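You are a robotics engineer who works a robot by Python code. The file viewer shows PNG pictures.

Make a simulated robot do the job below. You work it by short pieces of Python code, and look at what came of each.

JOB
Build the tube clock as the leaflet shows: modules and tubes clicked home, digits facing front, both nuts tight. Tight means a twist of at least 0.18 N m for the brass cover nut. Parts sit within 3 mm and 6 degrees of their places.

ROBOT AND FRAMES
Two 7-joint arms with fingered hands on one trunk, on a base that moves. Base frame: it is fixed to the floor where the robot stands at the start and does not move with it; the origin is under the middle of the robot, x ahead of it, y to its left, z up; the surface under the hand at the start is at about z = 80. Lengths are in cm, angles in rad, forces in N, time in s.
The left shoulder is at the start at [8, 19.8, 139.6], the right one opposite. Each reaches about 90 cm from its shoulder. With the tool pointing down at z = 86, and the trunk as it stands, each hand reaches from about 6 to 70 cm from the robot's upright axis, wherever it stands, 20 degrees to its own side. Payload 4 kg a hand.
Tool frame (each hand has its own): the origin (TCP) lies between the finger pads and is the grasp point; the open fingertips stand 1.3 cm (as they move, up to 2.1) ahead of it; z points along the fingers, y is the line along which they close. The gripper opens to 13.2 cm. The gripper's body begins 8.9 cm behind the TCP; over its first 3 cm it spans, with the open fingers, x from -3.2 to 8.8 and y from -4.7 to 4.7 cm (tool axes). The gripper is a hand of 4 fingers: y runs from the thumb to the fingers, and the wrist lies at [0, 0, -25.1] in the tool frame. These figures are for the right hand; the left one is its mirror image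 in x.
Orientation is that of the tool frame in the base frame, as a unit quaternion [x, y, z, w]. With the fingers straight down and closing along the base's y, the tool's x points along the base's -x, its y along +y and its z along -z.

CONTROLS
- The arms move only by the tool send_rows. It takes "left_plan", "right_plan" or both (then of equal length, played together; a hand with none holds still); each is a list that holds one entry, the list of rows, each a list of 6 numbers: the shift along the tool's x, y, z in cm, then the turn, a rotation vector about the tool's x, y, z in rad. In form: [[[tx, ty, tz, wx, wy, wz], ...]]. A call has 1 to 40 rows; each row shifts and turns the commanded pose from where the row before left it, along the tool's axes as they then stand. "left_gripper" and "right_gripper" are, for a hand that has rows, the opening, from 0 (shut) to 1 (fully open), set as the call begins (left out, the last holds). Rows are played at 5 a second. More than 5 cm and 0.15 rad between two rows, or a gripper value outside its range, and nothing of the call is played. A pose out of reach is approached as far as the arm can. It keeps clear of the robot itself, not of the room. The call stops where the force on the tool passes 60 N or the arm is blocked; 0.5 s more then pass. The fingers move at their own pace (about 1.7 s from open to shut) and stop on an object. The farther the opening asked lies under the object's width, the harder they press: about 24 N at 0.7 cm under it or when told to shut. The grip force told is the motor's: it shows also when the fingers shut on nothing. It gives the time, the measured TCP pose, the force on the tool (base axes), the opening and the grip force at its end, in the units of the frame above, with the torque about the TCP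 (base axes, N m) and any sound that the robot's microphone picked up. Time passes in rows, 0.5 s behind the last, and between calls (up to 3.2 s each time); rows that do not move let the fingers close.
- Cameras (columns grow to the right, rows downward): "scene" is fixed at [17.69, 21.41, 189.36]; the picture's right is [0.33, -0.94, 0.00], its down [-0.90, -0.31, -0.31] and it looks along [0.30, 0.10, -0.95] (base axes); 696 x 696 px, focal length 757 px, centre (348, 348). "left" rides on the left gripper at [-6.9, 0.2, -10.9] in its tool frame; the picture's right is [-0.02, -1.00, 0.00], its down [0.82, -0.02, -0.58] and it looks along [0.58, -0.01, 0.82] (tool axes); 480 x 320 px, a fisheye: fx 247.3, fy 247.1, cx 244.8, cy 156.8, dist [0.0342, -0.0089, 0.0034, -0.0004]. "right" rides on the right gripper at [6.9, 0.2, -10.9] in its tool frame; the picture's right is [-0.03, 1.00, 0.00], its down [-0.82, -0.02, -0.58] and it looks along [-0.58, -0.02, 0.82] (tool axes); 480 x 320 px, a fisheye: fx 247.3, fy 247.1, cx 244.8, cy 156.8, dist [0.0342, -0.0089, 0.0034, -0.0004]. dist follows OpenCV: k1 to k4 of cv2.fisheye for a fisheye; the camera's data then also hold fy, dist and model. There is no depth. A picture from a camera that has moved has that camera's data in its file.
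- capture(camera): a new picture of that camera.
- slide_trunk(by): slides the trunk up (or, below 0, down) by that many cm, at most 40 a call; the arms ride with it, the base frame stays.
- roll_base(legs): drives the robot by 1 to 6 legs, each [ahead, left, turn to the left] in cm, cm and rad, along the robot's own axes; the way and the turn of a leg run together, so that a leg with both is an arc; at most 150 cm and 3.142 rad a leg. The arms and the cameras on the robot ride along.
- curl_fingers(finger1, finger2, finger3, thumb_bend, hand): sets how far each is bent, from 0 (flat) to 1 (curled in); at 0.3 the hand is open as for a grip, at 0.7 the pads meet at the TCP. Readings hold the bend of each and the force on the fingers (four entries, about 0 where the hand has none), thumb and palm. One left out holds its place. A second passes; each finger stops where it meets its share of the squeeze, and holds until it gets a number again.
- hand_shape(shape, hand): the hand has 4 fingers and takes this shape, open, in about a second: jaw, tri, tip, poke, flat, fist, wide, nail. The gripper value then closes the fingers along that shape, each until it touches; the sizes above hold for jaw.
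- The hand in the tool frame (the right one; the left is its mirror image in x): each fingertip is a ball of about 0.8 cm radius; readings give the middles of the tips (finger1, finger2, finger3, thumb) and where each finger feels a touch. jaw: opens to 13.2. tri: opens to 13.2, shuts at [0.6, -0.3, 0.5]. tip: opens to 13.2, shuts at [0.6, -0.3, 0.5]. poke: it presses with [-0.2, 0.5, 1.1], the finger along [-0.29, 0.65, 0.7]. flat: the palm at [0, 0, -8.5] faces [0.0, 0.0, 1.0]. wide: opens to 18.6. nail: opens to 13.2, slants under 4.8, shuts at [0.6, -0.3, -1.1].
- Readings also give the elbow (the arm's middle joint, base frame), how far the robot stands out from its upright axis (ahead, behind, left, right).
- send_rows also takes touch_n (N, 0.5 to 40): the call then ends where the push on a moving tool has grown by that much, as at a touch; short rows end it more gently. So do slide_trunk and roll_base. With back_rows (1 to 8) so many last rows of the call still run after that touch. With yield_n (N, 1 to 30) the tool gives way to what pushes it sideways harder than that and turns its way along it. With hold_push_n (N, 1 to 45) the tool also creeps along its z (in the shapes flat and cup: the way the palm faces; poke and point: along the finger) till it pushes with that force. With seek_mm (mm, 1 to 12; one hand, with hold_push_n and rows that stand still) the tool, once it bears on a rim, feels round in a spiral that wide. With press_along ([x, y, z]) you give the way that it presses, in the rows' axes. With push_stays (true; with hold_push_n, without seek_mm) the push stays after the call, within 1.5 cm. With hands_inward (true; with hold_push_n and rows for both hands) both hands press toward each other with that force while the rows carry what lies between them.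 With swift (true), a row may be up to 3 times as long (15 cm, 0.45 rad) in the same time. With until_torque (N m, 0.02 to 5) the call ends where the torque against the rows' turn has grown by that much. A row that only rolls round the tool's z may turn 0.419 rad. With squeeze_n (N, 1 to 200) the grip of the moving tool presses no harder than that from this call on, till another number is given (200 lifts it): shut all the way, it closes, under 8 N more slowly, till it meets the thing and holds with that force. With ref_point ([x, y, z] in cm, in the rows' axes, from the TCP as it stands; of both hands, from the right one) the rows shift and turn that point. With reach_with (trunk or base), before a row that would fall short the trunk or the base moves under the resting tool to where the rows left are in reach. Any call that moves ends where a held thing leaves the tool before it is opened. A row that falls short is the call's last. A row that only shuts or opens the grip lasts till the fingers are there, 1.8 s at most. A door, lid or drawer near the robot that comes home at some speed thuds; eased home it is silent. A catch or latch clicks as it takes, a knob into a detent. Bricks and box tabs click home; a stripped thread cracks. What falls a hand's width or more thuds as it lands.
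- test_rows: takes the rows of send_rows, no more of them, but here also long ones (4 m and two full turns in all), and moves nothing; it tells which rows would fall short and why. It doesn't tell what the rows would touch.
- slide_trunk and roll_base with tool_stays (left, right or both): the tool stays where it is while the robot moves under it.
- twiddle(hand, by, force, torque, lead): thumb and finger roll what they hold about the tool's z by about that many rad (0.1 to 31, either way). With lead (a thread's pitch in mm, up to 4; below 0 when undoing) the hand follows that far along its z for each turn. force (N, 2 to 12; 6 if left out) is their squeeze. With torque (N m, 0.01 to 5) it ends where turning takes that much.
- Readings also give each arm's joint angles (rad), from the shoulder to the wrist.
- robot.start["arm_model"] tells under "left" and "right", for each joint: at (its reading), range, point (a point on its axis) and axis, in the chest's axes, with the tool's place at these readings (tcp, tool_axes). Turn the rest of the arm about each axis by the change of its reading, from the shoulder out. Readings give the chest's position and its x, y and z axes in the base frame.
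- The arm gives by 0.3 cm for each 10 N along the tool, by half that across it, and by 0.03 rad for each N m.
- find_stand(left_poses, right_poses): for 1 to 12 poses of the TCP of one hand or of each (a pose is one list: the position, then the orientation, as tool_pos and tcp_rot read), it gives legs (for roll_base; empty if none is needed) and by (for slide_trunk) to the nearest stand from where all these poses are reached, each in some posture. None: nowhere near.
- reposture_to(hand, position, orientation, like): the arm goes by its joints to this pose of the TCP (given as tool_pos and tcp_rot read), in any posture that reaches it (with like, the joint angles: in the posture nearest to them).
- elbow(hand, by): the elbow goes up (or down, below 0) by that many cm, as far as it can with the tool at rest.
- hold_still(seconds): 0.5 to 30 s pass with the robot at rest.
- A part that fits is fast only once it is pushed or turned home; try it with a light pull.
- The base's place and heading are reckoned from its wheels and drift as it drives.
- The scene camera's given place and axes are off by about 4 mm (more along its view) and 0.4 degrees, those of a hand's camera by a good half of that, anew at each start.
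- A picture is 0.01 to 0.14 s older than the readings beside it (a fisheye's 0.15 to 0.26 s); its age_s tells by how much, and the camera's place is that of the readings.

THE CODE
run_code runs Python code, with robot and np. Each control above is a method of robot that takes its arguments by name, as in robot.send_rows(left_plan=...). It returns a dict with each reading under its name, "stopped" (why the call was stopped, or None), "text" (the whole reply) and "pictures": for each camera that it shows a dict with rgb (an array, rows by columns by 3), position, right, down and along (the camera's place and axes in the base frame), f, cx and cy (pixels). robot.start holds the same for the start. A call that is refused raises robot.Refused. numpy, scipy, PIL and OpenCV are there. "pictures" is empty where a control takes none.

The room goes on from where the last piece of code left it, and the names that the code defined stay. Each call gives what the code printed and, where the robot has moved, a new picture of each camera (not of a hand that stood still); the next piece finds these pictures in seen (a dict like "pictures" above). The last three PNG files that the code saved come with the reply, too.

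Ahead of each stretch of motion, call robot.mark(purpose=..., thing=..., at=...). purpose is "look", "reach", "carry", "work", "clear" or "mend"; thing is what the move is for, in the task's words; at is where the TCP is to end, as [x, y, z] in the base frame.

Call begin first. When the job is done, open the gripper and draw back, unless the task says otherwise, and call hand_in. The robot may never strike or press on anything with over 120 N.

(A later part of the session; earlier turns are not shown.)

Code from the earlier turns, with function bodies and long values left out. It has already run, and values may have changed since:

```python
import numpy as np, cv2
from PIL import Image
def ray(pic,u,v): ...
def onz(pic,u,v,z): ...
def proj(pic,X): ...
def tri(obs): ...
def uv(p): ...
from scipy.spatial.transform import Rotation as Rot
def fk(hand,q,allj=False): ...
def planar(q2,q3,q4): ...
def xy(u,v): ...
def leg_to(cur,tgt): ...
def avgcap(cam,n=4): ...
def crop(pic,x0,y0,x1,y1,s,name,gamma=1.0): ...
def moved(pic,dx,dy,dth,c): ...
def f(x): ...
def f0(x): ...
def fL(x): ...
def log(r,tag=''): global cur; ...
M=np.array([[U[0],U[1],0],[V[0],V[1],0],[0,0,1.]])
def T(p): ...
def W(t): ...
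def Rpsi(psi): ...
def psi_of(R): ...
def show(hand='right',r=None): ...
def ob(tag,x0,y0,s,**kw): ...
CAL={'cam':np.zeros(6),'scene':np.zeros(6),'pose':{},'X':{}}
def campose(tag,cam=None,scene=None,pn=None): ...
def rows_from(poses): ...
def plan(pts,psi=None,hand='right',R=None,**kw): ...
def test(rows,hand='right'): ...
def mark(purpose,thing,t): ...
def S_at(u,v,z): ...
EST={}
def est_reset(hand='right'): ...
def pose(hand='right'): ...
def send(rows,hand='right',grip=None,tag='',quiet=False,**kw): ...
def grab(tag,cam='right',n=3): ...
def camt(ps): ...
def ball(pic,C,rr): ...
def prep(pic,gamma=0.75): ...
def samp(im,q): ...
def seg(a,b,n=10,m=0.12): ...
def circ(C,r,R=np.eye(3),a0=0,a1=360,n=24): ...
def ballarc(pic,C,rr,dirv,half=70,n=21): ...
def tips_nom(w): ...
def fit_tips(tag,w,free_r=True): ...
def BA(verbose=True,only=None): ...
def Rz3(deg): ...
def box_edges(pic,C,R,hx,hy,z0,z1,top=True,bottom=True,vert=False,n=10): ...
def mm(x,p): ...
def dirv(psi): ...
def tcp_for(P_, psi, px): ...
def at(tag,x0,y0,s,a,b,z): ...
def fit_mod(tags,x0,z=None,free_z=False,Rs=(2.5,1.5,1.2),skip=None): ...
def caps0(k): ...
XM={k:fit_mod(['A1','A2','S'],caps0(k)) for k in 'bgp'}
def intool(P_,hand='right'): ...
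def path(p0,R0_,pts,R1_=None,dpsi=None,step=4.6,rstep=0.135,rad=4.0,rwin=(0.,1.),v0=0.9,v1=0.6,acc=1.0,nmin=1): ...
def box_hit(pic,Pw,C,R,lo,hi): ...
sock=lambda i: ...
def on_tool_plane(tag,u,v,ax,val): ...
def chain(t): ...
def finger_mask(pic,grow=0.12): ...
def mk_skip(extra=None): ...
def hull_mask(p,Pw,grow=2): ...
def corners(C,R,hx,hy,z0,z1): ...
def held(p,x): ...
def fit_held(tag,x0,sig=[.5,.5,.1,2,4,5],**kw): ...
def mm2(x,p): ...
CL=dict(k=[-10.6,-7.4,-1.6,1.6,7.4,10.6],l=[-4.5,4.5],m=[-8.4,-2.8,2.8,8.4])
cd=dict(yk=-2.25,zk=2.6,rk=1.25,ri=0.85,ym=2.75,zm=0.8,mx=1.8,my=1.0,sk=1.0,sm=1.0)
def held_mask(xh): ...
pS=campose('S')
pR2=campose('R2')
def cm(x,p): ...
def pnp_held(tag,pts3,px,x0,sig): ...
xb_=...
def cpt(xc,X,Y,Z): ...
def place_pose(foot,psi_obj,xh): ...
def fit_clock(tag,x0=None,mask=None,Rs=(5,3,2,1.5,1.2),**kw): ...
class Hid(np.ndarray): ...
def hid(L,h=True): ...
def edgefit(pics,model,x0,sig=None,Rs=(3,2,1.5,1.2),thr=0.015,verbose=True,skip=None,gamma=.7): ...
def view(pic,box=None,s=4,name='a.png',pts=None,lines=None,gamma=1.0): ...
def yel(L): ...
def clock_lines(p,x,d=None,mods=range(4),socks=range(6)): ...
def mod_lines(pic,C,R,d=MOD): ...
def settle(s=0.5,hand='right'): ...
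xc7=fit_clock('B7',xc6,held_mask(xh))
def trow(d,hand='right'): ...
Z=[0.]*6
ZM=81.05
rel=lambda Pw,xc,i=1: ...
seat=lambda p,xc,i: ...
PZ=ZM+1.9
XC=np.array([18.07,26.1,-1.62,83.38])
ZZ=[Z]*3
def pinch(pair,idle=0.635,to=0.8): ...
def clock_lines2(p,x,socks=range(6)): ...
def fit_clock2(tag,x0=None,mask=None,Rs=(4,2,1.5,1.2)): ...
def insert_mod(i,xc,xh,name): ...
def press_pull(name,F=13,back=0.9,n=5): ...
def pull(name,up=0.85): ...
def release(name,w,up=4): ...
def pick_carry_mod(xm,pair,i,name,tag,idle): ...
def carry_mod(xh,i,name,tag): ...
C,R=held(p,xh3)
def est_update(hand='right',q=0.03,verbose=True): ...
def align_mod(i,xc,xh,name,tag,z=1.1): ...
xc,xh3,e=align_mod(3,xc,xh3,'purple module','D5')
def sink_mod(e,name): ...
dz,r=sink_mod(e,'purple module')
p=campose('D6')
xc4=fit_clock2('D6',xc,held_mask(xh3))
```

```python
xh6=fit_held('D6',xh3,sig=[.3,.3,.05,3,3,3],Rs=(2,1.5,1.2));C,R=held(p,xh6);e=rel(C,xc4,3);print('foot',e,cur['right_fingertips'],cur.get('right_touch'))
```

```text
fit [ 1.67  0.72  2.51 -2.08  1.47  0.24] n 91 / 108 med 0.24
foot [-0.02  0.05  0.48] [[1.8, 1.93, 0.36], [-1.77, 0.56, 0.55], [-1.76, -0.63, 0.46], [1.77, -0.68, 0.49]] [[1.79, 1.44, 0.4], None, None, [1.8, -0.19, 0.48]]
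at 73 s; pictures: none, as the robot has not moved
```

```python
mark('work','purple module',T(pose()[0])-[0,0,.45])
r=send([trow([0.02,-.1,0])]+[Z]*6,hold_push_n=12);print(r['right_fingertips'])
if 'snap' in r['text']: fz=pull('purple module',0.85)
grab('D7');p=campose('D7');xc4=fit_clock2('D7',xc4,held_mask(xh3))
view(p,(190,20,300,230),4,'a.png',gamma=.6,lines=yel(seat(p,xc4,3)+seat(p,xc4,1)))
```

```text
t=74.9 uvz=[25.01 29.38 85.62] psi=-1.2 tilt=[0.51 0.08] F=[-2.6  0.1  8.7] Tq=[-0.08 -0.15 -0.04] w=0.44 g=10.4 ff=[10.5, 0.0, 0.1, 0.0, 10.1, 0.0] stop=None
   q [0.169, 0.147, 0.74, 0.908, 2.328, 2.25, -0.546] elbow [ 32.   -0.5 107.6] chest z 131.97
   >> right joints allow a turn about the tool's z of: [3.665, -2.618] | heard: snap
[[1.8, 1.93, 0.36], [-1.77, 0.56, 0.55], [-1.76, -0.63, 0.46], [1.82, -0.67, 0.39]]
pull [-4.2  1.1 -3.3] z [24.95 29.19 85.8 ] [7.9, 0.0, 0.1, 0.0, 9.2, 0.0] []
fit [18.14 26.09 -1.85 83.26] n 177 / 440 med 0.3
at 76 s; pictures: scene, right, a.png
```

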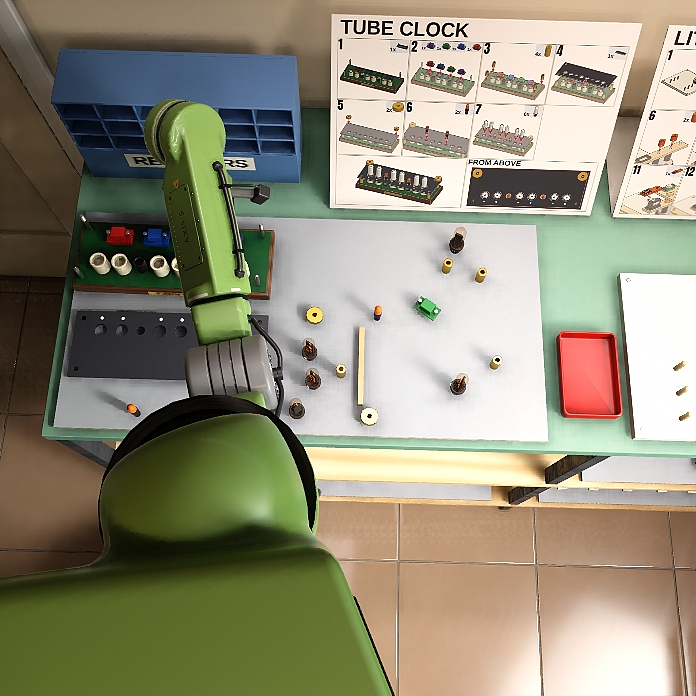

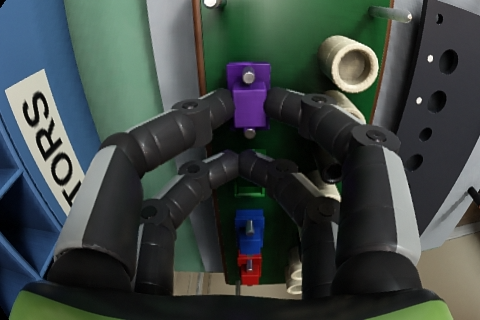

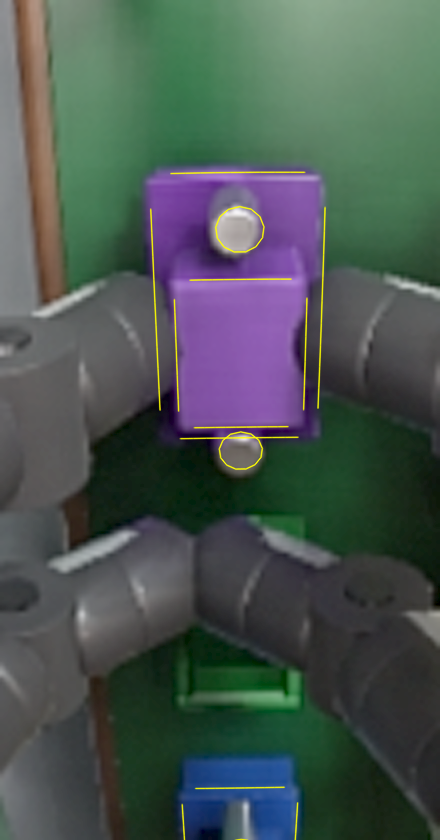

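```python
SEATED=[0,1,3]
mark('clear','purple module',T(pose()[0])+[0,0,4]);r=send([Z],grip=3.3/13.2,squeeze_n=200,quiet=True);print(r['right_finger forces'],r['right_fingertips'])
xg=XM['g'];g=tcp_for([xg[0],xg[1],PZ],xg[2],-1.83);p0=T(pose()[0])
mark('reach','green module',g+[0,0,2.7])
r=send(plan([p0+[0,0,6.5],[g[0],g[1],92],g+[0,0,2.7]],psi=xg[2],rwin=(.2,.8),rad=3)+ZZ,grip=2.7/13.2)
grab('E1');p=campose('E1')
xg2=fit_mod(['E1'],xg,skip=mk_skip())
view(p,(170,60,310,200),4,'b.png',lines=mod_lines(p,W([xg2[0],xg2[1],ZM]),M.T@Rz3(xg2[2])))
```

```text
[0.0, 0.0, 0.0, 0.0, 0.0, 0.0] [[1.87, 2.78, 0.51], [-1.76, 2.38, 0.46], [-1.85, -2.37, 0.53], [1.77, -2.53, 0.55]]
t=82.1 uvz=[58.39 17.81 86.14] psi=-35.2 tilt=[-0.11  0.33] F=[-0.6 -0.   0.3] Tq=[ 0.01  0.02 -0.02] w=2.7 g=0.0 ff=[0.0, 0.1, 0.0, 0.0, 0.0, 0.1] stop=None
   q [0.972, -0.171, 0.953, 1.079, 2.264, 2.361, -0.831] elbow [ 42.4  -8.3 106.1] chest z 131.99
   >> right joints allow a turn about the tool's z of: [4.014, -2.269]
   meas-cmd [ 0.   -0.04 -0.01] [ 0.33  0.11 -0.01]
fit [ 56.84  18.98 -35.73  81.05] n 92 / 108 med 0.18
at 82 s; pictures: scene, right, b.png
```

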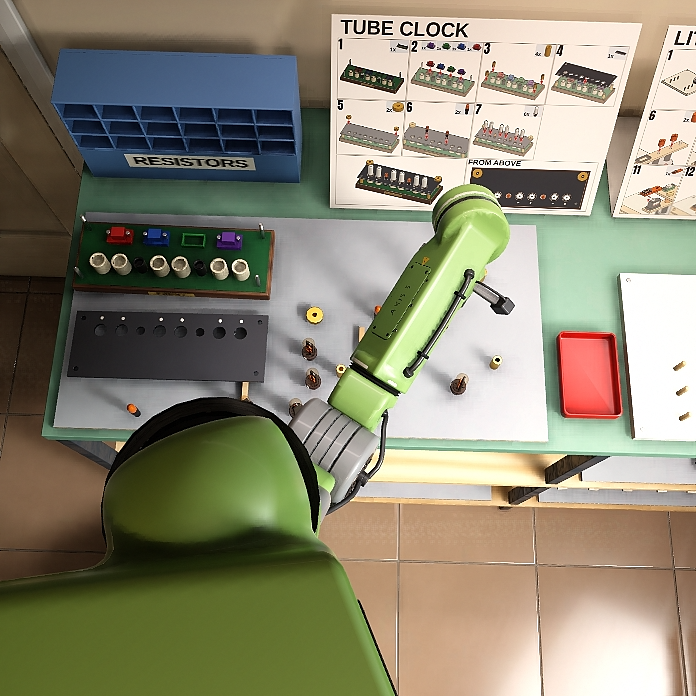

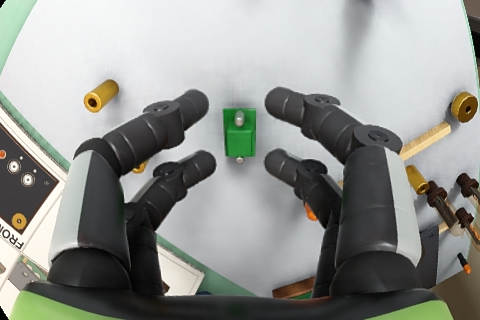

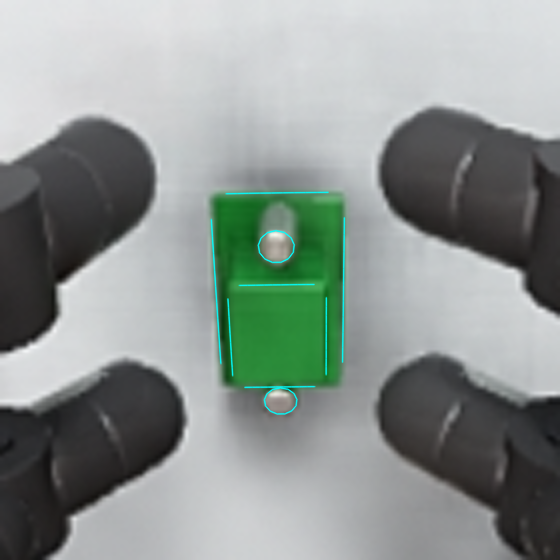

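```python
g=tcp_for([xg2[0],xg2[1],PZ],xg2[2],-1.83)
mark('reach','green module',g)
r=send(plan([g+[0,0,1.5],g],psi=xg2[2],step=0.8,rad=1,rwin=(0,.5)),quiet=True)
ok=pinch('far',0.665)
grab('E2');xh=fit_held('E2',[-1.83,0,2.4,0,0,0],sig=[.3,.3,.03,1,2,1],Rs=(3,2,1.5,1.2))
if ok:
    p0=T(pose()[0]);h,ps_=place_pose(cpt(XC,CL['m'][2],cd['ym'],1.35),XC[2],list(xh[:5])+[0])
    mark('carry','green module',h)
    r=send(plan([p0+[0,0,9],[h[0],h[1],92.5],h],psi=ps_,rwin=(.15,.7),rad=3.5,v1=.4)+ZZ)
    grab('E3');p=campose('E3');xh3=fit_held('E3',xh,sig=[.2,.2,.03,1,1,2],Rs=(1.5,1.2))
    xc=fit_clock2('E3',XC,held_mask(xh3));C,R=held(p,xh3);e=rel(C,xc,2);print('foot',e)
    view(p,(190,0,360,260),4,'a.png',gamma=.6,lines=clock_lines2(p,xc)+yel(mod_lines(p,C,R)))
```

```text
pinch ff [0.0, 7.3, 7.3, 0.1, 0.0, 0.0] tips [[1.8, 1.53, 0.52], [-1.8, 1.45, 0.33], [-1.78, -1.29, 0.35], [1.77, -1.55, 0.48]] touch [None, [-1.72, 0.75, 0.33], [-1.87, -0.85, 0.32], None] F [-0.9  0.3 -0.1] None
fit [-1.84  0.06  2.4  -0.22  1.06 -0.3 ] n 85 / 108 med 0.29
t=88.0 uvz=[22.7  28.79 87.16] psi=-1.6 tilt=[0.09 0.07] F=[ 0.8  0.9 -0.3] Tq=[ 0.01 -0.03 -0.02] w=1.44 g=7.5 ff=[0.0, 7.3, 7.3, 0.0, 0.1, 0.1] stop=None
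   q [0.126, 0.154, 0.733, 0.958, 2.276, 2.339, -0.557] elbow [ 31.2  -0.7 107.6] chest z 131.99
   >> right joints allow a turn about the tool's z of: [3.665, -2.618]
   meas-cmd [-0.09  0.06  0.03] [ 0.07 -0.09  0.06]
fit [-1.84  0.05  2.41 -0.31  0.91 -0.74] n 87 / 108 med 0.26
fit [18.16 26.06 -1.73 83.36] n 316 / 508 med 0.28
foot [-0.12  0.06  1.37]
at 88 s; pictures: scene, right, a.png
```

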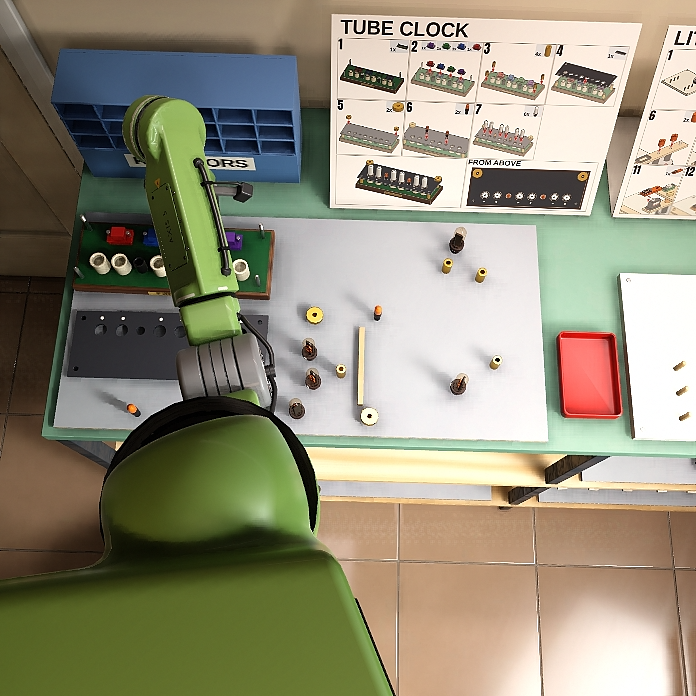

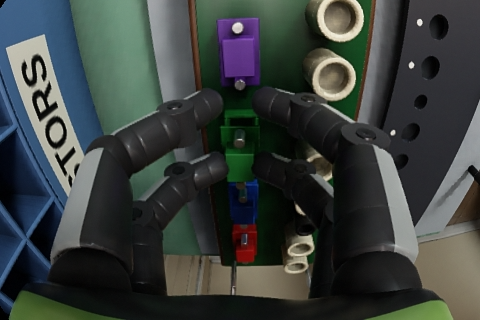

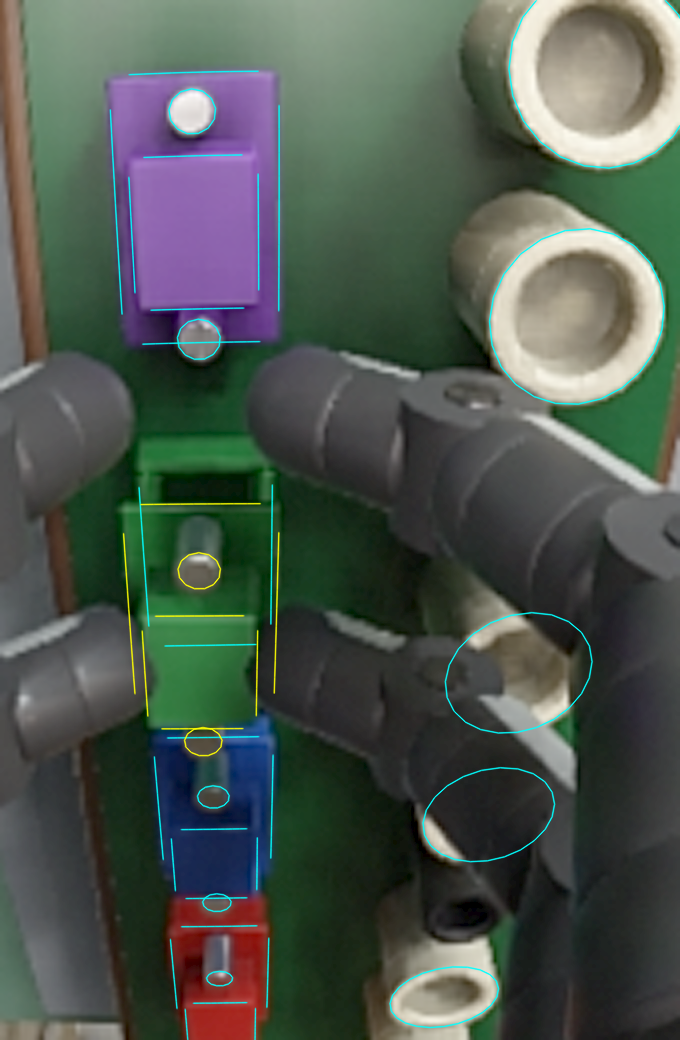

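```python
dz,r=sink_mod(e+[0.02,0.04,0],'green module')
if dz<0.42:
    snap=press_pull('green module',12,n=6);print(snap,cur['right_fingertips'])
    if snap: fz=pull('green module',0.85)
grab('E4');p=campose('E4');xc4=fit_clock2('E4',xc,held_mask(xh3))
view(p,(190,10,300,230),4,'a.png',gamma=.6,lines=yel(seat(p,xc4,3)+seat(p,xc4,2)))
```

```text
t=89.7 uvz=[22.87 28.62 85.97] psi=-1.5 tilt=[0. 0.] F=[-1.6 -0.3  1.8] Tq=[0.02 0.03 0.  ] w=1.44 g=7.7 ff=[0.1, 8.0, 8.1, 0.0, 0.0, 0.0] stop=None
   q [0.129, 0.159, 0.695, 0.965, 2.311, 2.288, -0.527] elbow [ 31.3  -0.9 107. ] chest z 132.0
   >> right joints allow a turn about the tool's z of: [3.665, -2.618] | heard: snap
   meas-cmd [ 0.01 -0.02  0.35] [-0.02  0.02  0.11]
above seat by 0.2
t=91.1 uvz=[22.87 28.69 85.6 ] psi=-1.6 tilt=[-0.29  0.21] F=[-1.9 -3.1 12.8] Tq=[-0.09  0.11 -0.04] w=1.44 g=12.4 ff=[5.4, 10.4, 9.8, 0.0, 0.0, 0.0] stop=None
   q [0.131, 0.168, 0.679, 0.963, 2.323, 2.271, -0.517] elbow [ 31.5  -0.7 106.8] chest z 131.9
   >> right joints allow a turn about the tool's z of: [3.491, -2.618]
False [[1.8, 1.53, 0.52], [-1.8, 1.45, 0.33], [-1.78, -1.3, 0.24], [1.77, -1.55, 0.48]]
fit [18.11 26.06 -1.76 83.36] n 308 / 508 med 0.27
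at 91 s; pictures: scene, right, a.png
```

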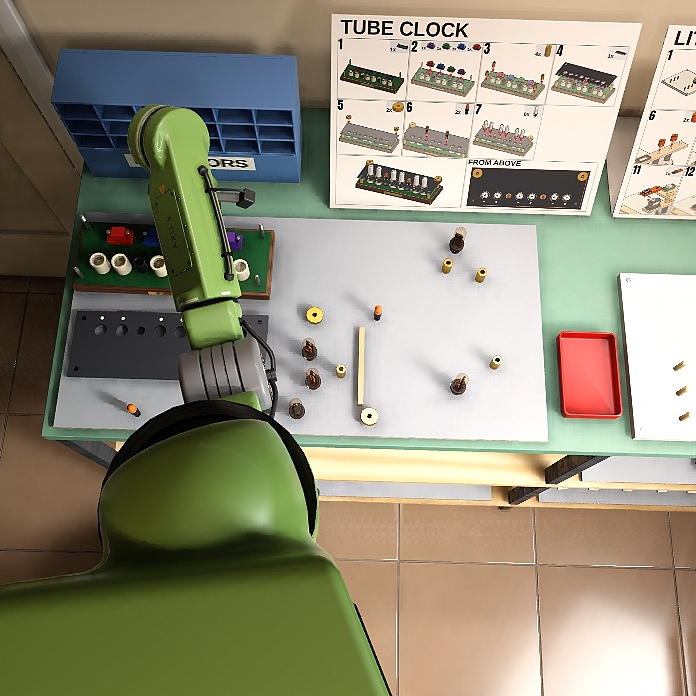

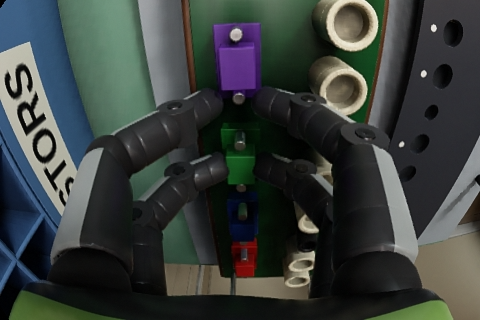

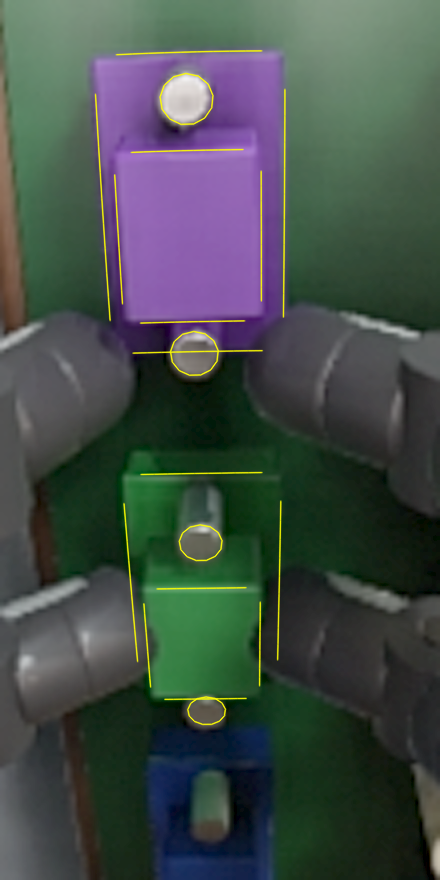

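```python
fz=pull('green module',0.95);SEATED=[0,1,2,3]
XCS={'B5':xb_[:4],'B7':xc7,'C3':np.array([18.13,26.03,-1.53,83.43]),'D3':np.array([18.28,26.1,-1.43,83.58]),'D5':np.array([18.24,26.09,-1.41,83.46]),'D7':np.array([18.14,26.09,-1.85,83.26]),'E3':xc,'E4':xc4}
ST=dict(FL=(-13.35,-3.97,3.7),FR=(13.35,-3.97,3.7),BL=(-13.35,3.97,4.6),BR=(13.35,3.97,4.6))
def cyl_sides(p,A,B,r,n=10,m=0.08):
    a=(B-A)/np.linalg.norm(B-A);v=p['position']-A;v=v-a*(v@a);D=np.linalg.norm(v);v=v/D;s=np.cross(a,v);k=min(r/D,.99)
    return [seg(A+r*(k*v+sg*np.sqrt(1-k*k)*s),B+r*(k*v+sg*np.sqrt(1-k*k)*s),n,m) for sg in(-1,1)]
def stud_lines(p,xc,k,r=0.22,d=None):
    X,Y,H=d or ST[k];A,B=W(cpt(xc,X,Y,0)),W(cpt(xc,X,Y,H));return cyl_sides(p,A,B,r)+[circ(B,r),circ(A,r)]
def tile(ims,name,cols=4):
    h=max(i.shape[0] for i in ims);w=max(i.shape[1] for i in ims);rows=-(-len(ims)//cols);o=np.zeros((rows*h,cols*w,3),np.uint8)
    for n,i in enumerate(ims):o[n//cols*h:n//cols*h+i.shape[0],n%cols*w:n%cols*w+i.shape[1]]=i
    Image.fromarray(o).save(name)
def around(p,X,hw,hh,s,**kw):
    q=proj(p,X);x0=int(np.clip(q[0]-hw,0,p['rgb'].shape[1]-2*hw));y0=int(np.clip(q[1]-hh,0,p['rgb'].shape[0]-2*hh))
    return view(p,(x0,y0,x0+2*hw,y0+2*hh),s,None,**kw),(x0,y0)
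xR2=edgefit([pR2],lambda x,p:clock_lines(p,x),XC,sig=[.5,.5,1,.3],Rs=(2,1.5,1.2),skip=mk_skip());XCS['R2']=xR2
XCS['S']=edgefit([pS],lambda x,p:clock_lines(p,x,mods=[]),XC,sig=[.5,.5,1,.01],Rs=(2,1.5,1.2))
ims=[]
for t,k in [('B7','BL'),('C3','BL'),('D7','BR'),('D7','FR'),('R2','FL'),('R2','BL'),('R2','FR'),('R2','BR')]:
    p=campose(t);im,o=around(p,W(cpt(XCS[t],ST[k][0],ST[k][1],2.2)),24,28,8,lines=stud_lines(p,XCS[t],k),gamma=.6);ims.append(im);print(t,k,o)
tile(ims,'a.png')
```

```text
pull [-4.9  1.  -3.5] z [22.92 28.6  85.74] [0.0, 6.5, 8.1, 0.1, 0.0, 0.0] []
fit [18.14 26.05 -1.78 83.42] n 114 / 304 med 0.17
fit [18.04 26.01 -1.58 83.38] n 118 / 144 med 0.13
B7 BL (207, 232)
C3 BL (204, 178)
D7 BR (194, 0)
D7 FR (369, 0)
R2 FL (163, 122)
R2 BL (149, 162)
R2 FR (2, 62)
R2 BR (5, 106)
at 92 s; pictures: scene, a.png
```

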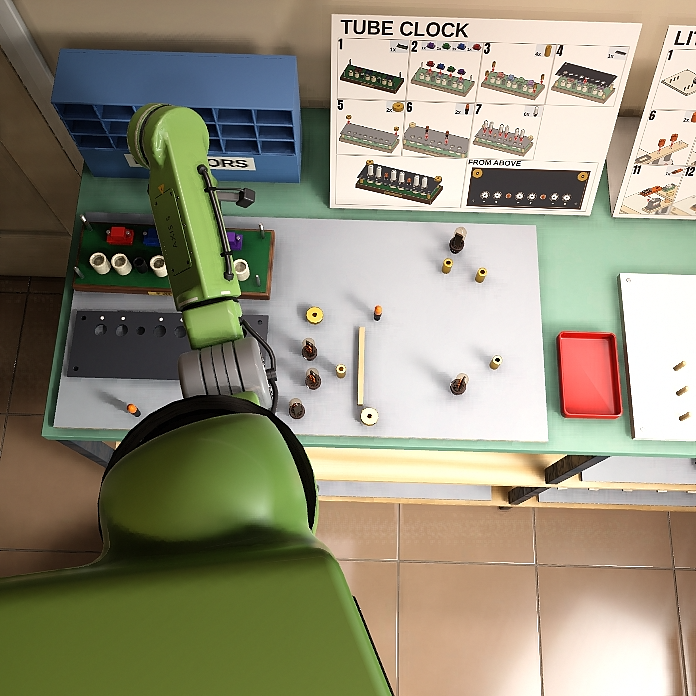

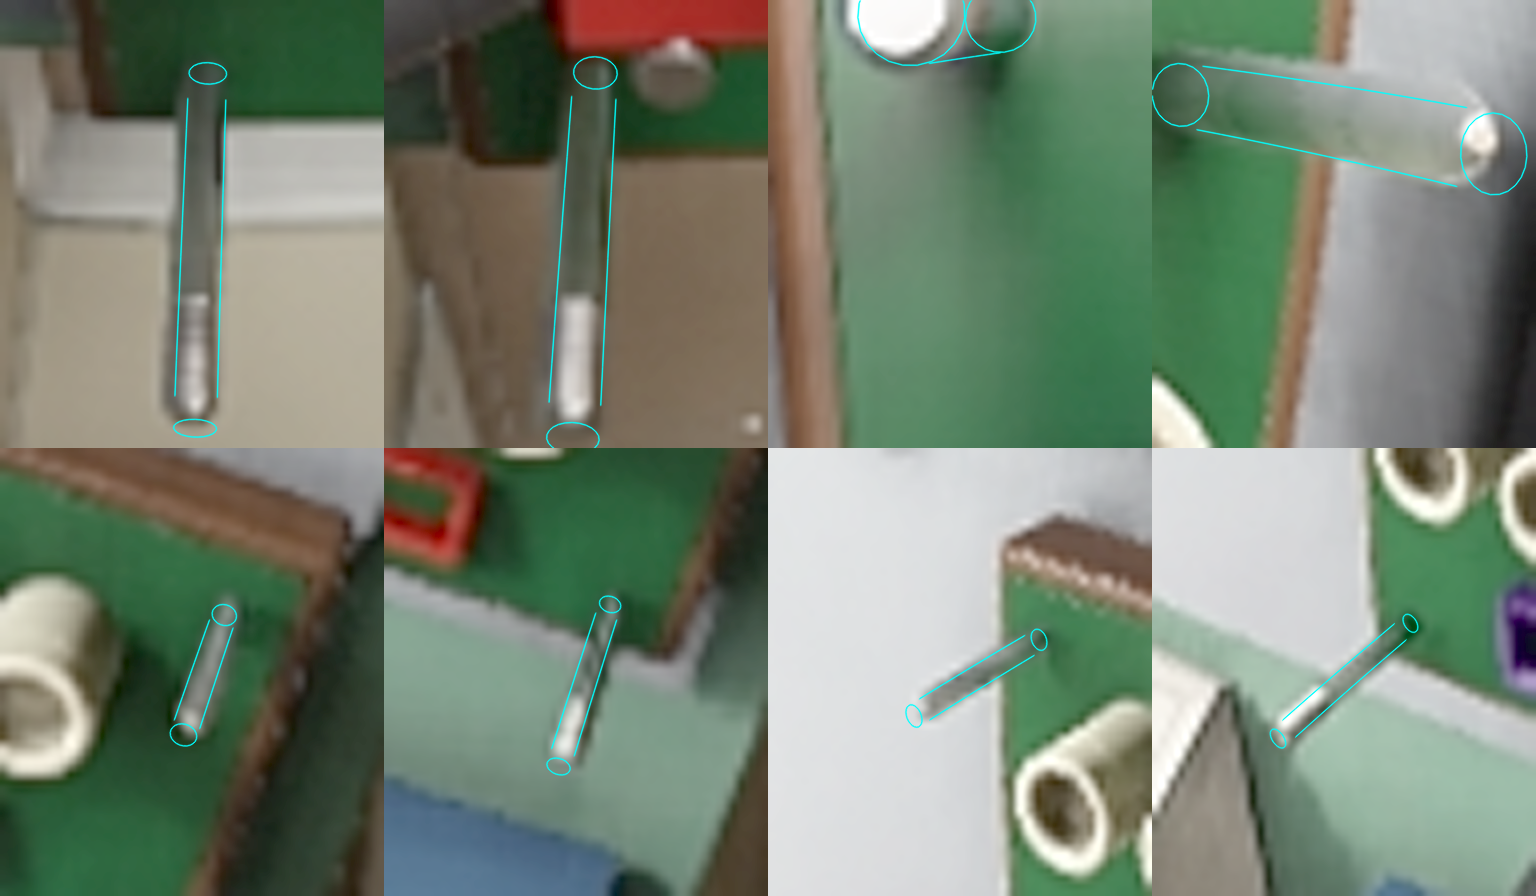

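```python
ST=dict(FL=(-13.4,-4.0,3.5),FR=(13.4,-4.0,3.5),BL=(-13.4,4.0,4.45),BR=(13.4,4.0,4.45))
SP=dict(r=0.7,h=2.62,ri=0.36)
def near_arc(p,C,r,R=np.eye(3),half=75,n=12):
    cl=R.T@(p['position']-C);a=np.degrees(np.arctan2(cl[1],cl[0]));return circ(C,r,R,a-half,a+half,n)
def sp_lines(p,C,R,d=SP):
    B=C+R@[0,0,d['h']];return [circ(B,d['r'],R,n=24)]+cyl_sides(p,C,B,d['r'])+[near_arc(p,C,d['r'],R)]
XS={}
for k,tags in dict(sp1=['S','B1','B2'],sp2=['S','A1','B1','B2','E1'],sp3=['S','A1','D1'],sp4=['S','A1','A2']).items():
    c=T(CAL['X'][k]);XS[k]=edgefit([campose(t) for t in tags],lambda x,p:sp_lines(p,W([x[0],x[1],ZM]),np.eye(3),dict(r=x[2],h=x[3])),[c[0],c[1],.7,2.62],sig=[1,1,.1,.2],skip=mk_skip())
ims=[]
for t,X in [('B1',[61.5,29.6,84.5]),('B3',[61.5,29.6,84.5]),('D1',[61.6,6.3,84.5]),('R1',[30,2.5,84.5])]:
    p=campose(t);im,o=around(p,W(X),28,48,8,gamma=.55);ims.append(im);print(t,o)
tile(ims,'a.png')
```

```text
fit [60.06 25.83  0.67  2.64] n 150 / 168 med 0.3
fit [65.18 24.45  0.69  2.63] n 219 / 280 med 0.3
fit [66.88 10.39  0.69  2.62] n 134 / 168 med 0.19
fit [43.95  8.56  0.64  2.73] n 158 / 168 med 0.21
B1 (159, 185)
B3 (154, 213)
D1 (270, 164)
R1 (5, 5)
at 92 s; pictures: a.png
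```

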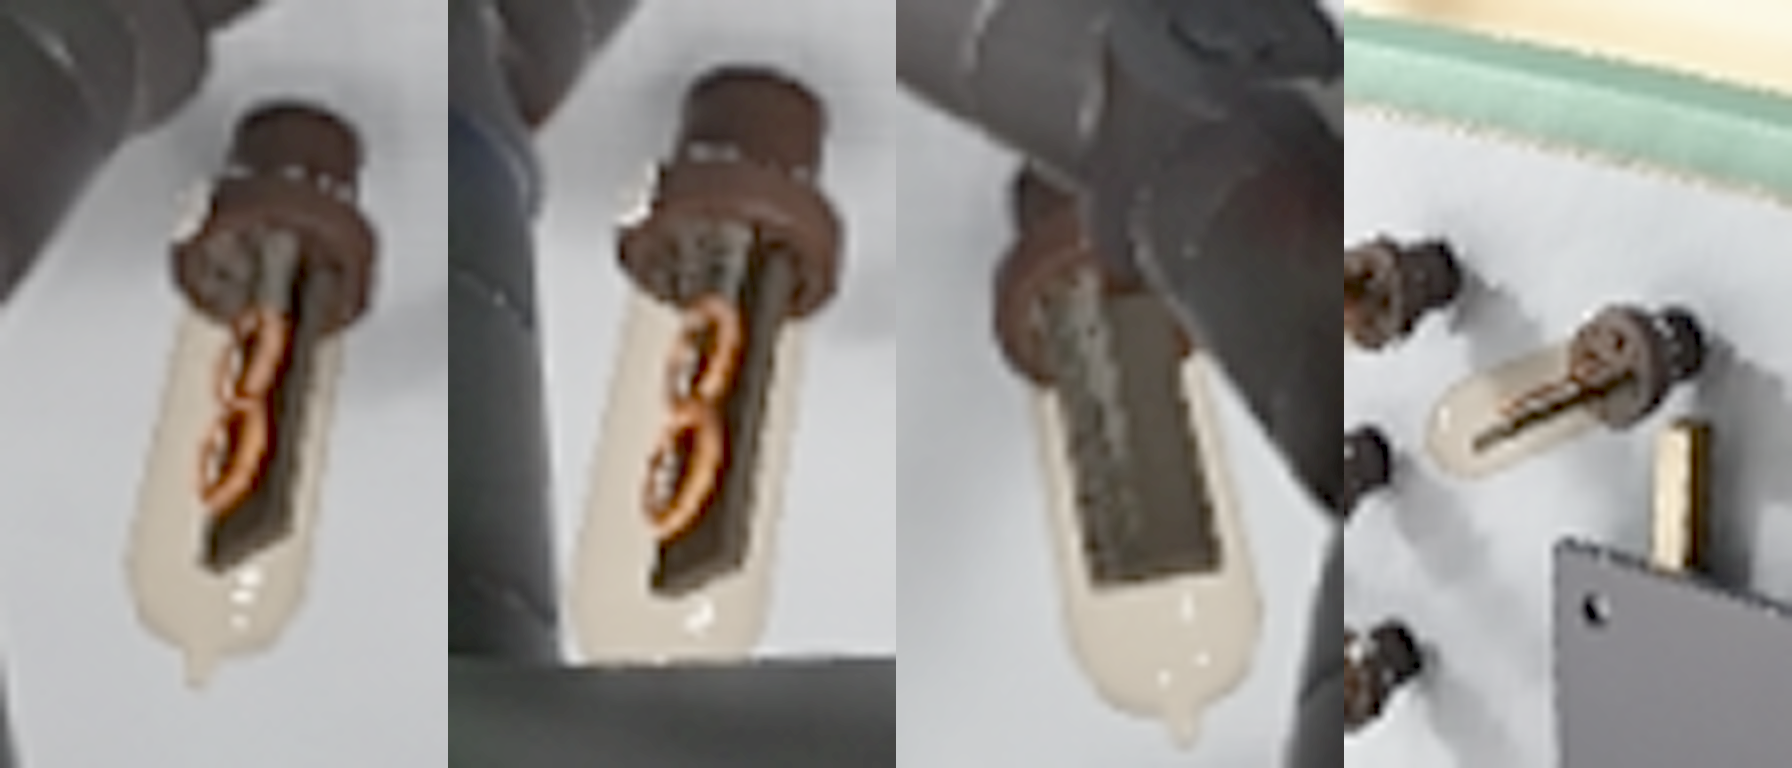

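```python
TU=dict(rp=0.8,hp=1.5,rc=1.15,hc=2.3,rg=0.92,hg=6.5);tk=list(TU)
def far_arc(p,C,r,R=np.eye(3),half=80,n=12):
    cl=R.T@(p['position']-C);a=np.degrees(np.arctan2(cl[1],cl[0]))+180;return circ(C,r,R,a-half,a+half,n)
def tube_lines(p,C,R,d=TU):
    P_=lambda z:C+R@[0,0,z];cl=R.T@(p['position']-C);el=np.degrees(np.arctan2(cl[2]-3,np.hypot(cl[0],cl[1])))
    L=[hid(near_arc(p,C,d['rp'],R),el>72)]+[hid(l,el>62) for l in cyl_sides(p,C,P_(0.6*d['hp']),d['rp'],4)]+cyl_sides(p,P_(d['hp']),P_(d['hc']),d['rc'],5)
    L+=[hid(l,el>70) for l in cyl_sides(p,P_(d['hc']+1.3),P_(d['hg']),d['rg'],10)]+[ballarc(p,P_(d['hg']),d['rg'],R[:,2],80,16)]
    a=np.degrees(np.arctan2(cl[1],cl[0]))
    for s in(-1,1):
        L.append(circ(P_(d['hc']),d['rc'],R,a+s*95,a+s*118,4));L.append(circ(P_(d['hp']),d['rc'],R,a+s*50,a+s*85,5))
    return L
def tm(x,p): return tube_lines(p,W([x[0],x[1],ZM]),np.eye(3),dict(zip(tk,x[2:])))
t1=tri([(campose('S'),405+415/8-.5,235+72/8-.5),(campose('B1'),159+275/8-.5,185+265/8-.5)]);print(T(t1[0]),t1[1])
print(T(tri([(campose('S'),290+855/5-.5,210+108/5-.5),(campose('B1'),159+220/8-.5,185+570/8-.5)])[0]))
c=T(t1[0])
x1=edgefit([campose(t) for t in('B1','B2','S')],tm,[c[0],c[1]]+[TU[k] for k in tk],sig=[1,1,.2,.4,.2,.4,.2,1],Rs=(5,3,2,1.5,1.2),skip=mk_skip())
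TU.update(dict(zip(tk,x1[2:])))
TP={'t1':x1[:2]}
for k,(a,b) in dict(t2=(405+428/8,235+1207/8),t3=(60+1497/6,300+310/6),t4=(60+1520/6,300+483/6),t5=(60+1421/6,300+662/6),t6=(60+1122/6,300+648/6)).items():
    c=S_at(a-.5,b-.5,ZM+TU['hc'])
    TP[k]=edgefit([pS],lambda x,p:[circ(W([x[0],x[1],ZM+TU['hc']]),TU['rc'],n=30)],c[:2],sig=[.5,.5],Rs=(1.5,1.2))
ims=[]
for t,k in [('B1','t1'),('S','t1'),('D1','t2'),('A1','t3'),('A2','t4')]:
    p=campose(t);im,o=around(p,W([*TP[k],84.5]),24,44,7,gamma=.55,lines=tube_lines(p,W([*TP[k],ZM]),np.eye(3)));ims.append(im)
tile(ims,'a.png',5)
```

```text
[61.59277832 29.44598243 82.78851731] [array([0. , 0.2]), array([-0.3,  0.1])]
[61.64481927 29.48030246 86.78647121]
fit [61.58 29.38  0.8   1.43  1.11  2.02  0.88  7.05] n 175 / 252 med 0.31
fit [61.21  6.48] n 25 / 30 med 0.17
fit [39.29 11.27] n 26 / 30 med 0.28
fit [40.01  6.81] n 25 / 30 med 0.34
fit [37.8   2.33] n 30 / 30 med 0.38
fit [30.62  2.56] n 28 / 30 med 0.33
at 92 s; pictures: a.png
```

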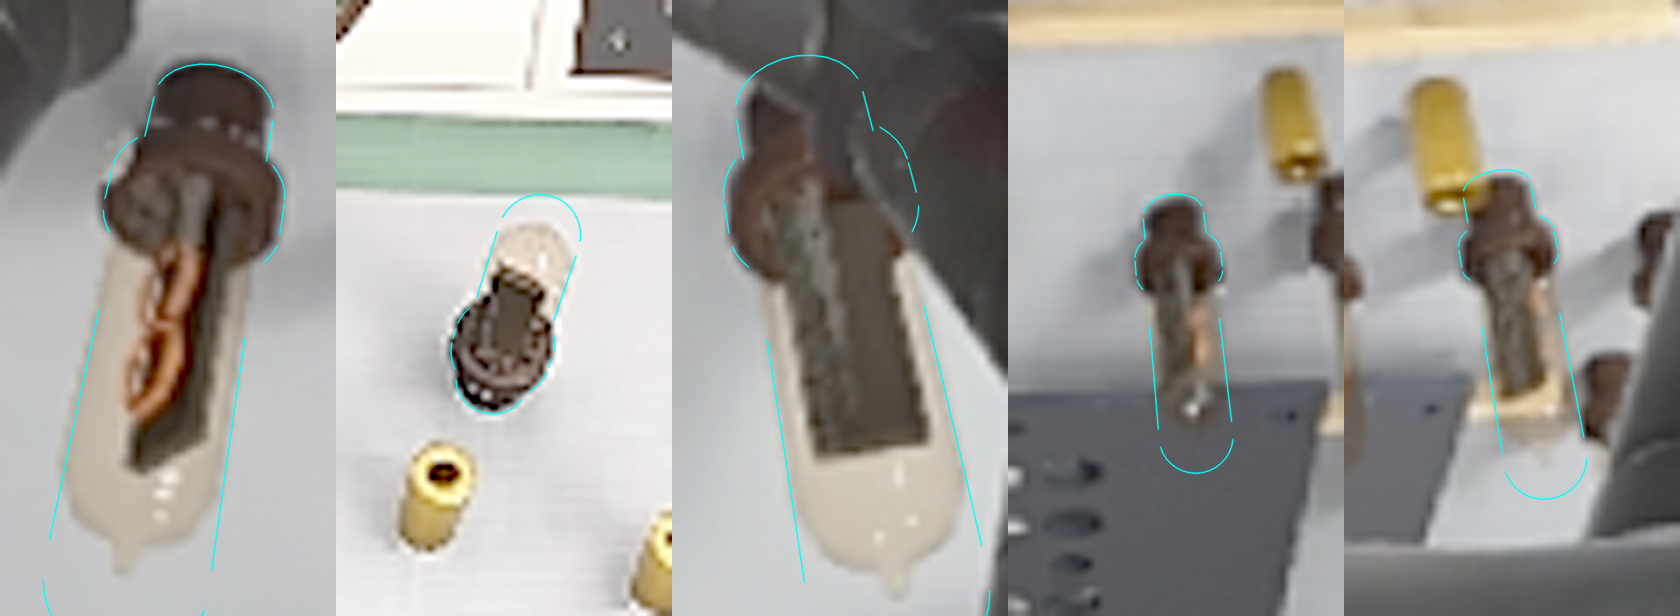

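```python
TU['hg']=5.6
x1=edgefit([campose(t) for t in('B1','B2','S')],tm,list(TP['t1'])+[TU[k] for k in tk],sig=[1,1,.2,.4,.2,.4,.2,.5],Rs=(3,2,1.5,1.2),skip=mk_skip())
TU.update(dict(zip(tk,x1[2:])));TP['t1']=x1[:2]
LP={'la1':S_at(290+436/5-.5,210+538/5-.5,ZM)[:2],'la2':S_at(60+466/6-.5,300+683/6-.5,ZM)[:2]};print(LP)
NP={'nut1':T(CAL['X']['nut1']),'nut2':T(CAL['X']['nut2'])};print(NP)
# obstacles: name -> list of upright cylinders (u,v,r,top)
OB={}
for k,v in TP.items():OB[k]=[(v[0],v[1],0.92,ZM+6.9),(v[0],v[1],1.15,ZM+2.1)]
for k,v in XS.items():OB[k]=[(v[0],v[1],0.7,ZM+2.65)]
for k,v in LP.items():OB[k]=[(v[0],v[1],0.6,ZM+4.4)]
for k,v in NP.items():OB[k]=[(v[0],v[1],1.3,ZM+1.2)]
a,b=S_at(362,328,82),S_at(360,404,82);OB['stick']=[(*(a+f*(b-a))[:2],.55,ZM+.9) for f in np.linspace(0,1,14)];print(a,b)
def cyl(X,Y,r,z):c=cpt(XC,X,Y,z);return (c[0],c[1],r,c[2])
OB['socks']=[cyl(X,-2.22,1.22,2.55) for X in CL['k']]+[cyl(X,-2.22,.85,2.55) for X in CL['l']]
OB['mods']=[cyl(X+dx,2.7,1.0,2.4) for X in CL['m'] for dx in(-.3,.3)]+[cyl(X+dx,2.7,.3,2.1) for X in CL['m'] for dx in(-1.48,1.48)]+[cyl(X+dx,2.7+dy,.6,1.0) for X in CL['m'] for dx in(-1.4,1.4) for dy in(-.6,.6)]
for k,(X,Y,H) in ST.items():OB['stud'+k]=[cyl(X,Y,.3,H)]
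def hand_spheres(yfar,ynear):
    S=[]
    for t in ([1.8,ynear,.5],[-1.8,yfar,.5],[-1.8,-yfar,.5],[1.8,-ynear,.5]):
        c=chain(np.array(t))
        for (a,b),(r0,r1) in zip(zip(c[:-1],c[1:]),[(.8,.98),(1.0,1.1),(1.2,1.3)]):
            for f in np.linspace(0,1,6):S.append([*(a+f*(b-a)),r0+f*(r1-r0)])
    for x_ in(-2,0,2):
        for y_ in(-3,0,3):S.append([x_,y_,-10,1.5])
    S+=[[7,0,-11,2.2],[4.5,0,-11.5,2]]
    return np.array(S)
def clearance(g,psi,yfar=2.15,ynear=2.15,ignore=()):
    S=hand_spheres(yfar,ynear);Pw=np.array(g)+S[:,:3]@(M@Rpsi(psi)).T;best=(99,None)
    for k,cs in OB.items():
        if k in ignore:continue
        for u,v,r,top in cs:
            d=np.hypot(np.maximum(np.hypot(Pw[:,0]-u,Pw[:,1]-v)-r,0),np.maximum(Pw[:,2]-top,0))-S[:,3]
            if d.min()<best[0]:best=(round(float(d.min()),2),k)
    return best
for k in XS:
    print(k,[(ps,)+clearance(tcp_for([XS[k][0],XS[k][1],ZM+1.9],ps,-1.83),ps,ignore=[k]) for ps in range(30,-211,-30)])
for k in ST:
    print(k,[(ps,)+clearance(tcp_for(cpt(XC,ST[k][0],ST[k][1],1.9),ps,-1.83),ps,1.9,1.5,ignore=['stud'+k]) for ps in range(30,-211,-30)])
```

```text
fit [61.59 29.41  0.81  1.37  1.11  1.95  0.9   5.66] n 201 / 252 med 0.25
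{'la1': array([49.33775501, 17.63673051]), 'la2': array([14.42265434,  1.85769625])}
{'nut1': array([39.82636976, 17.37624001, 82.34036821]), 'nut2': array([48.2529417 ,  1.94731641, 82.2909008 ])}
[47.09210501 15.4759186  82.        ] [46.94751818  3.69353481 82.        ]
sp1 [(30, -0.91, 't1'), (0, -0.43, 't1'), (-30, -1.19, 't1'), (-60, -0.62, 'sp2'), (-90, 0.63, 'sp2'), (-120, 0.66, 'sp2'), (-150, 1.16, 't1'), (-180, -0.37, 't1'), (-210, -1.19, 't1')]
sp2 [(30, -0.41, 't1'), (0, 1.53, 't1'), (-30, 3.63, 't1'), (-60, 2.23, 'sp1'), (-90, 0.67, 'sp1'), (-120, 0.62, 't1'), (-150, -0.62, 'sp1'), (-180, -1.19, 't1'), (-210, -0.01, 't1')]
sp3 [(30, 5.13, 't2'), (0, 3.61, 't2'), (-30, 1.32, 't2'), (-60, 0.29, 't2'), (-90, -0.93, 't2'), (-120, 0.67, 't2'), (-150, 1.66, 't2'), (-180, 0.01, 't2'), (-210, -0.28, 't2')]
sp4 [(30, 0.34, 'stick'), (0, 0.2, 'stick'), (-30, 0.29, 'stick'), (-60, -1.19, 't4'), (-90, -0.31, 't4'), (-120, -1.19, 't3'), (-150, -1.15, 't3'), (-180, -0.84, 't4'), (-210, -0.82, 't4')]
FL [(30, -0.53, 'socks'), (0, -0.86, 'socks'), (-30, -0.46, 'socks'), (-60, -0.84, 'socks'), (-90, -0.33, 'socks'), (-120, 0.92, 'socks'), (-150, 1.81, 'socks'), (-180, 0.87, 'socks'), (-210, -0.4, 'socks')]
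FR [(30, -0.53, 'socks'), (0, 0.74, 'socks'), (-30, 1.71, 'socks'), (-60, 1.03, 'socks'), (-90, -0.19, 'socks'), (-120, -0.84, 'socks'), (-150, -0.59, 'socks'), (-180, -0.86, 'socks'), (-210, -0.72, 'socks')]
BL [(30, -0.39, 'mods'), (0, -0.8, 'mods'), (-30, -0.6, 'mods'), (-60, -0.62, 'mods'), (-90, 0.44, 'mods'), (-120, 0.21, 'mods'), (-150, 1.27, 'mods'), (-180, 1.89, 'socks'), (-210, 2.35, 'mods')]
BR [(30, 2.25, 'mods'), (0, 2.02, 'socks'), (-30, 1.41, 'mods'), (-60, 0.28, 'mods'), (-90, 0.36, 'mods'), (-120, -0.43, 'mods'), (-150, -0.74, 'mods'), (-180, -0.79, 'mods'), (-210, -0.57, 'mods')]
at 92 s; pictures: none, as the robot has not moved
```

```python
def clearance_R(g,R,yfar=2.15,ynear=2.15,ignore=(),extra=None):
    S=hand_spheres(yfar,ynear)
    if extra is not None:S=np.vstack([S,extra])
    Pw=np.array(g)+S[:,:3]@(M@R).T;best=(99,None)
    for k,cs in OB.items():
        if k in ignore:continue
        for u,v,r,top in cs:
            d=np.hypot(np.maximum(np.hypot(Pw[:,0]-u,Pw[:,1]-v)-r,0),np.maximum(Pw[:,2]-top,0))-S[:,3]
            if d.min()<best[0]:best=(round(float(d.min()),2),k)
    return best
def check(rows,yfar=2.15,ynear=2.15,ignore=(),extra=None,skip=0):
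    p,R=pose();out=[]
    for i,w in enumerate(rows):
        for f in(.5,1):
            pp=p+R@np.array(w[:3])*f;RR=R@Rot.from_rotvec(np.array(w[3:])*f).as_matrix()
            if i>=skip and any(w):out.append(clearance_R(T(pp),RR,yfar,ynear,ignore,extra)+(i,))
        p,R=pp,RR
    b=min(out,key=lambda t:t[0]);t=robot.test_rows(right_plan=[rows[:40]])['text'].split('\n')[0]
    print('rows',len(rows),'clearance',b,'|',t);return b[0]>0.05 and 'every row is in reach' in t
SPZ=2.05
def fit_sp(tag,x0):
    p=campose(tag);return edgefit([p],lambda x,pp:sp_lines(pp,W([x[0],x[1],ZM]),np.eye(3)),x0[:2],sig=[1,1],skip=mk_skip(),Rs=(4,2,1.5,1.2))
SP.update(r=0.69,h=2.62)
def hover_sp(k,psi,tag,ign=(),zt=92,dpsi=None,skip=3):
    g=tcp_for([XS[k][0],XS[k][1],ZM+SPZ],psi,-1.82);p0=T(pose()[0]);h=g+[0,0,2.2]
    rows=plan([[p0[0],p0[1],zt],[g[0],g[1],zt],h],psi=psi,dpsi=dpsi,rwin=(.18,.8),rad=2.5)+ZZ
    if not check(rows,ignore=list(ign),skip=skip):return None
    mark('reach','brass spacer',h);send(rows,grip=2.7/13.2)
    grab(tag);p=campose(tag);x=fit_sp(tag,XS[k])
    view(p,(190,90,290,200),5,'b.png',lines=sp_lines(p,W([x[0],x[1],ZM]),np.eye(3)));return x
release('green module',2.1)
xs4=hover_sp('sp4',8,'F1')
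```

```text
released [0.0, 0.3, 0.0, 0.0, 0.0, 0.1] 2.0
rows 17 clearance (1.36, 'sp4', 13) | right hand would fall short: row 10 (row 10: the arm would meet the robot's body; short by 1.5 cm and 0.0 rad; another posture of the arm reaches the last pose; with reach_with the robot looks for a place from which the rows are in reach)
at 93 s; pictures: scene, right
```

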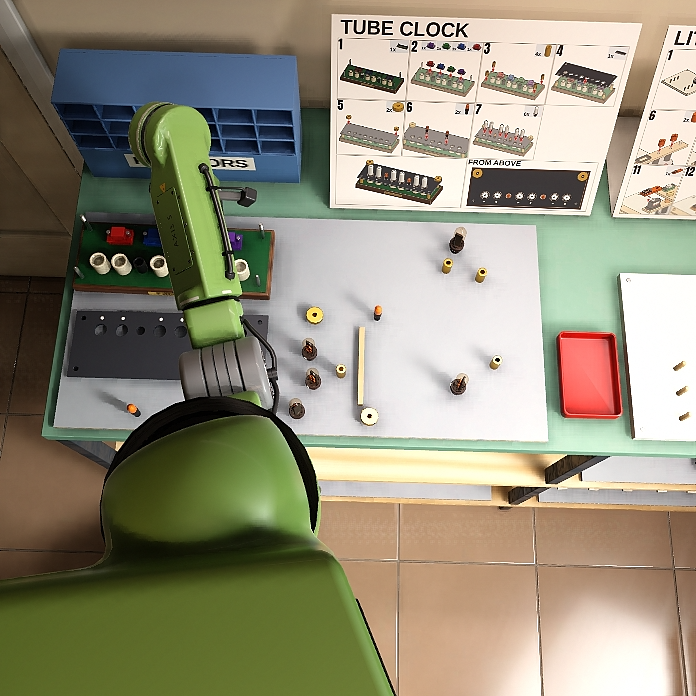

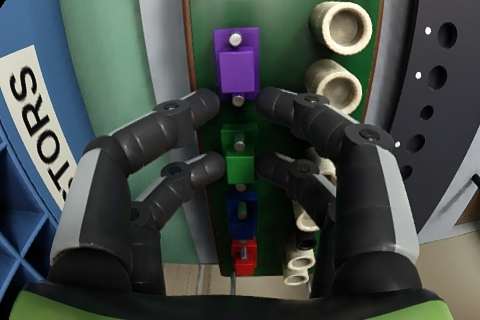

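```python
def tpose(t,psi,dz=0,via=None):
    p0,R0_=pose();ps=path(p0,R0_,[W([t[0],t[1]+8,92-dz]) if via is None else W(via),W([t[0],t[1],92-dz]),W([t[0],t[1],t[2]-dz])],Rpsi(psi),dpsi=psi-psi_of(R0_),rad=1,acc=20,v0=4,v1=4,step=5,rstep=.2)
    return robot.test_rows(right_plan=[rows_from(ps)])['text'].split('\n')[0]
for nm,t,psi in [('sp4',[45.8,8.8,83.6],8),('t5',[39.5,2.3,86],0),('t6',[32.4,2.5,86],0),('nut2',[48.3,2,82.5],0),('la2',[16.2,1.9,85],0),('cover',[18.4,12,82],-178),('BL',[3,29.9,85.9],-165)]:
    for dz in(0,4,8):print(nm,dz,tpose(t,psi,dz)[:150])
```

```text
sp4 0 every row is in reach
sp4 4 every row is in reach
sp4 8 every row is in reach
t5 0 right hand would fall short: row 6, 7 (row 6: the arm would meet the robot's body; short by 3.5 cm and 0.0 rad; another posture of the arm reaches the
t5 4 every row is in reach
t5 8 right hand would fall short: row 8 (row 8: the arm would meet the robot's body; short by 1.0 cm and 0.0 rad; the last pose is in reach with the trunk 
t6 0 right hand would fall short: row 5, 6, 7 (row 5: the arm would meet the robot's body; short by 1.0 cm and 0.0 rad; another posture of the arm reaches 
t6 4 every row is in reach
t6 8 every row is in reach
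nut2 0 right hand would fall short: row 8 (row 8: the arm would meet the robot's body; short by 3.3 cm and 0.0 rad; another posture of the arm reaches the la
nut2 4 every row is in reach
nut2 8 every row is in reach
la2 0 every row is in reach
la2 4 every row is in reach
la2 8 every row is in reach
cover 0 every row is in reach
cover 4 every row is in reach
cover 8 every row is in reach
BL 0 right hand would fall short: row 9, 10 (row 9: the arm is stretched; short by 1.0 cm and 0.07 rad; another posture of the arm reaches the last pose; w
BL 4 right hand would fall short: row 9, 10 (row 9: the arm is stretched; short by 2.5 cm and 0.175 rad; another posture of the arm reaches the last pose; 
BL 8 right hand would fall short: row 8, 9, 10, 11, 15 (row 8: the arm is stretched; short by 1.7 cm and 0.122 rad; another posture of the arm reaches the
at 93 s; pictures: scene
```

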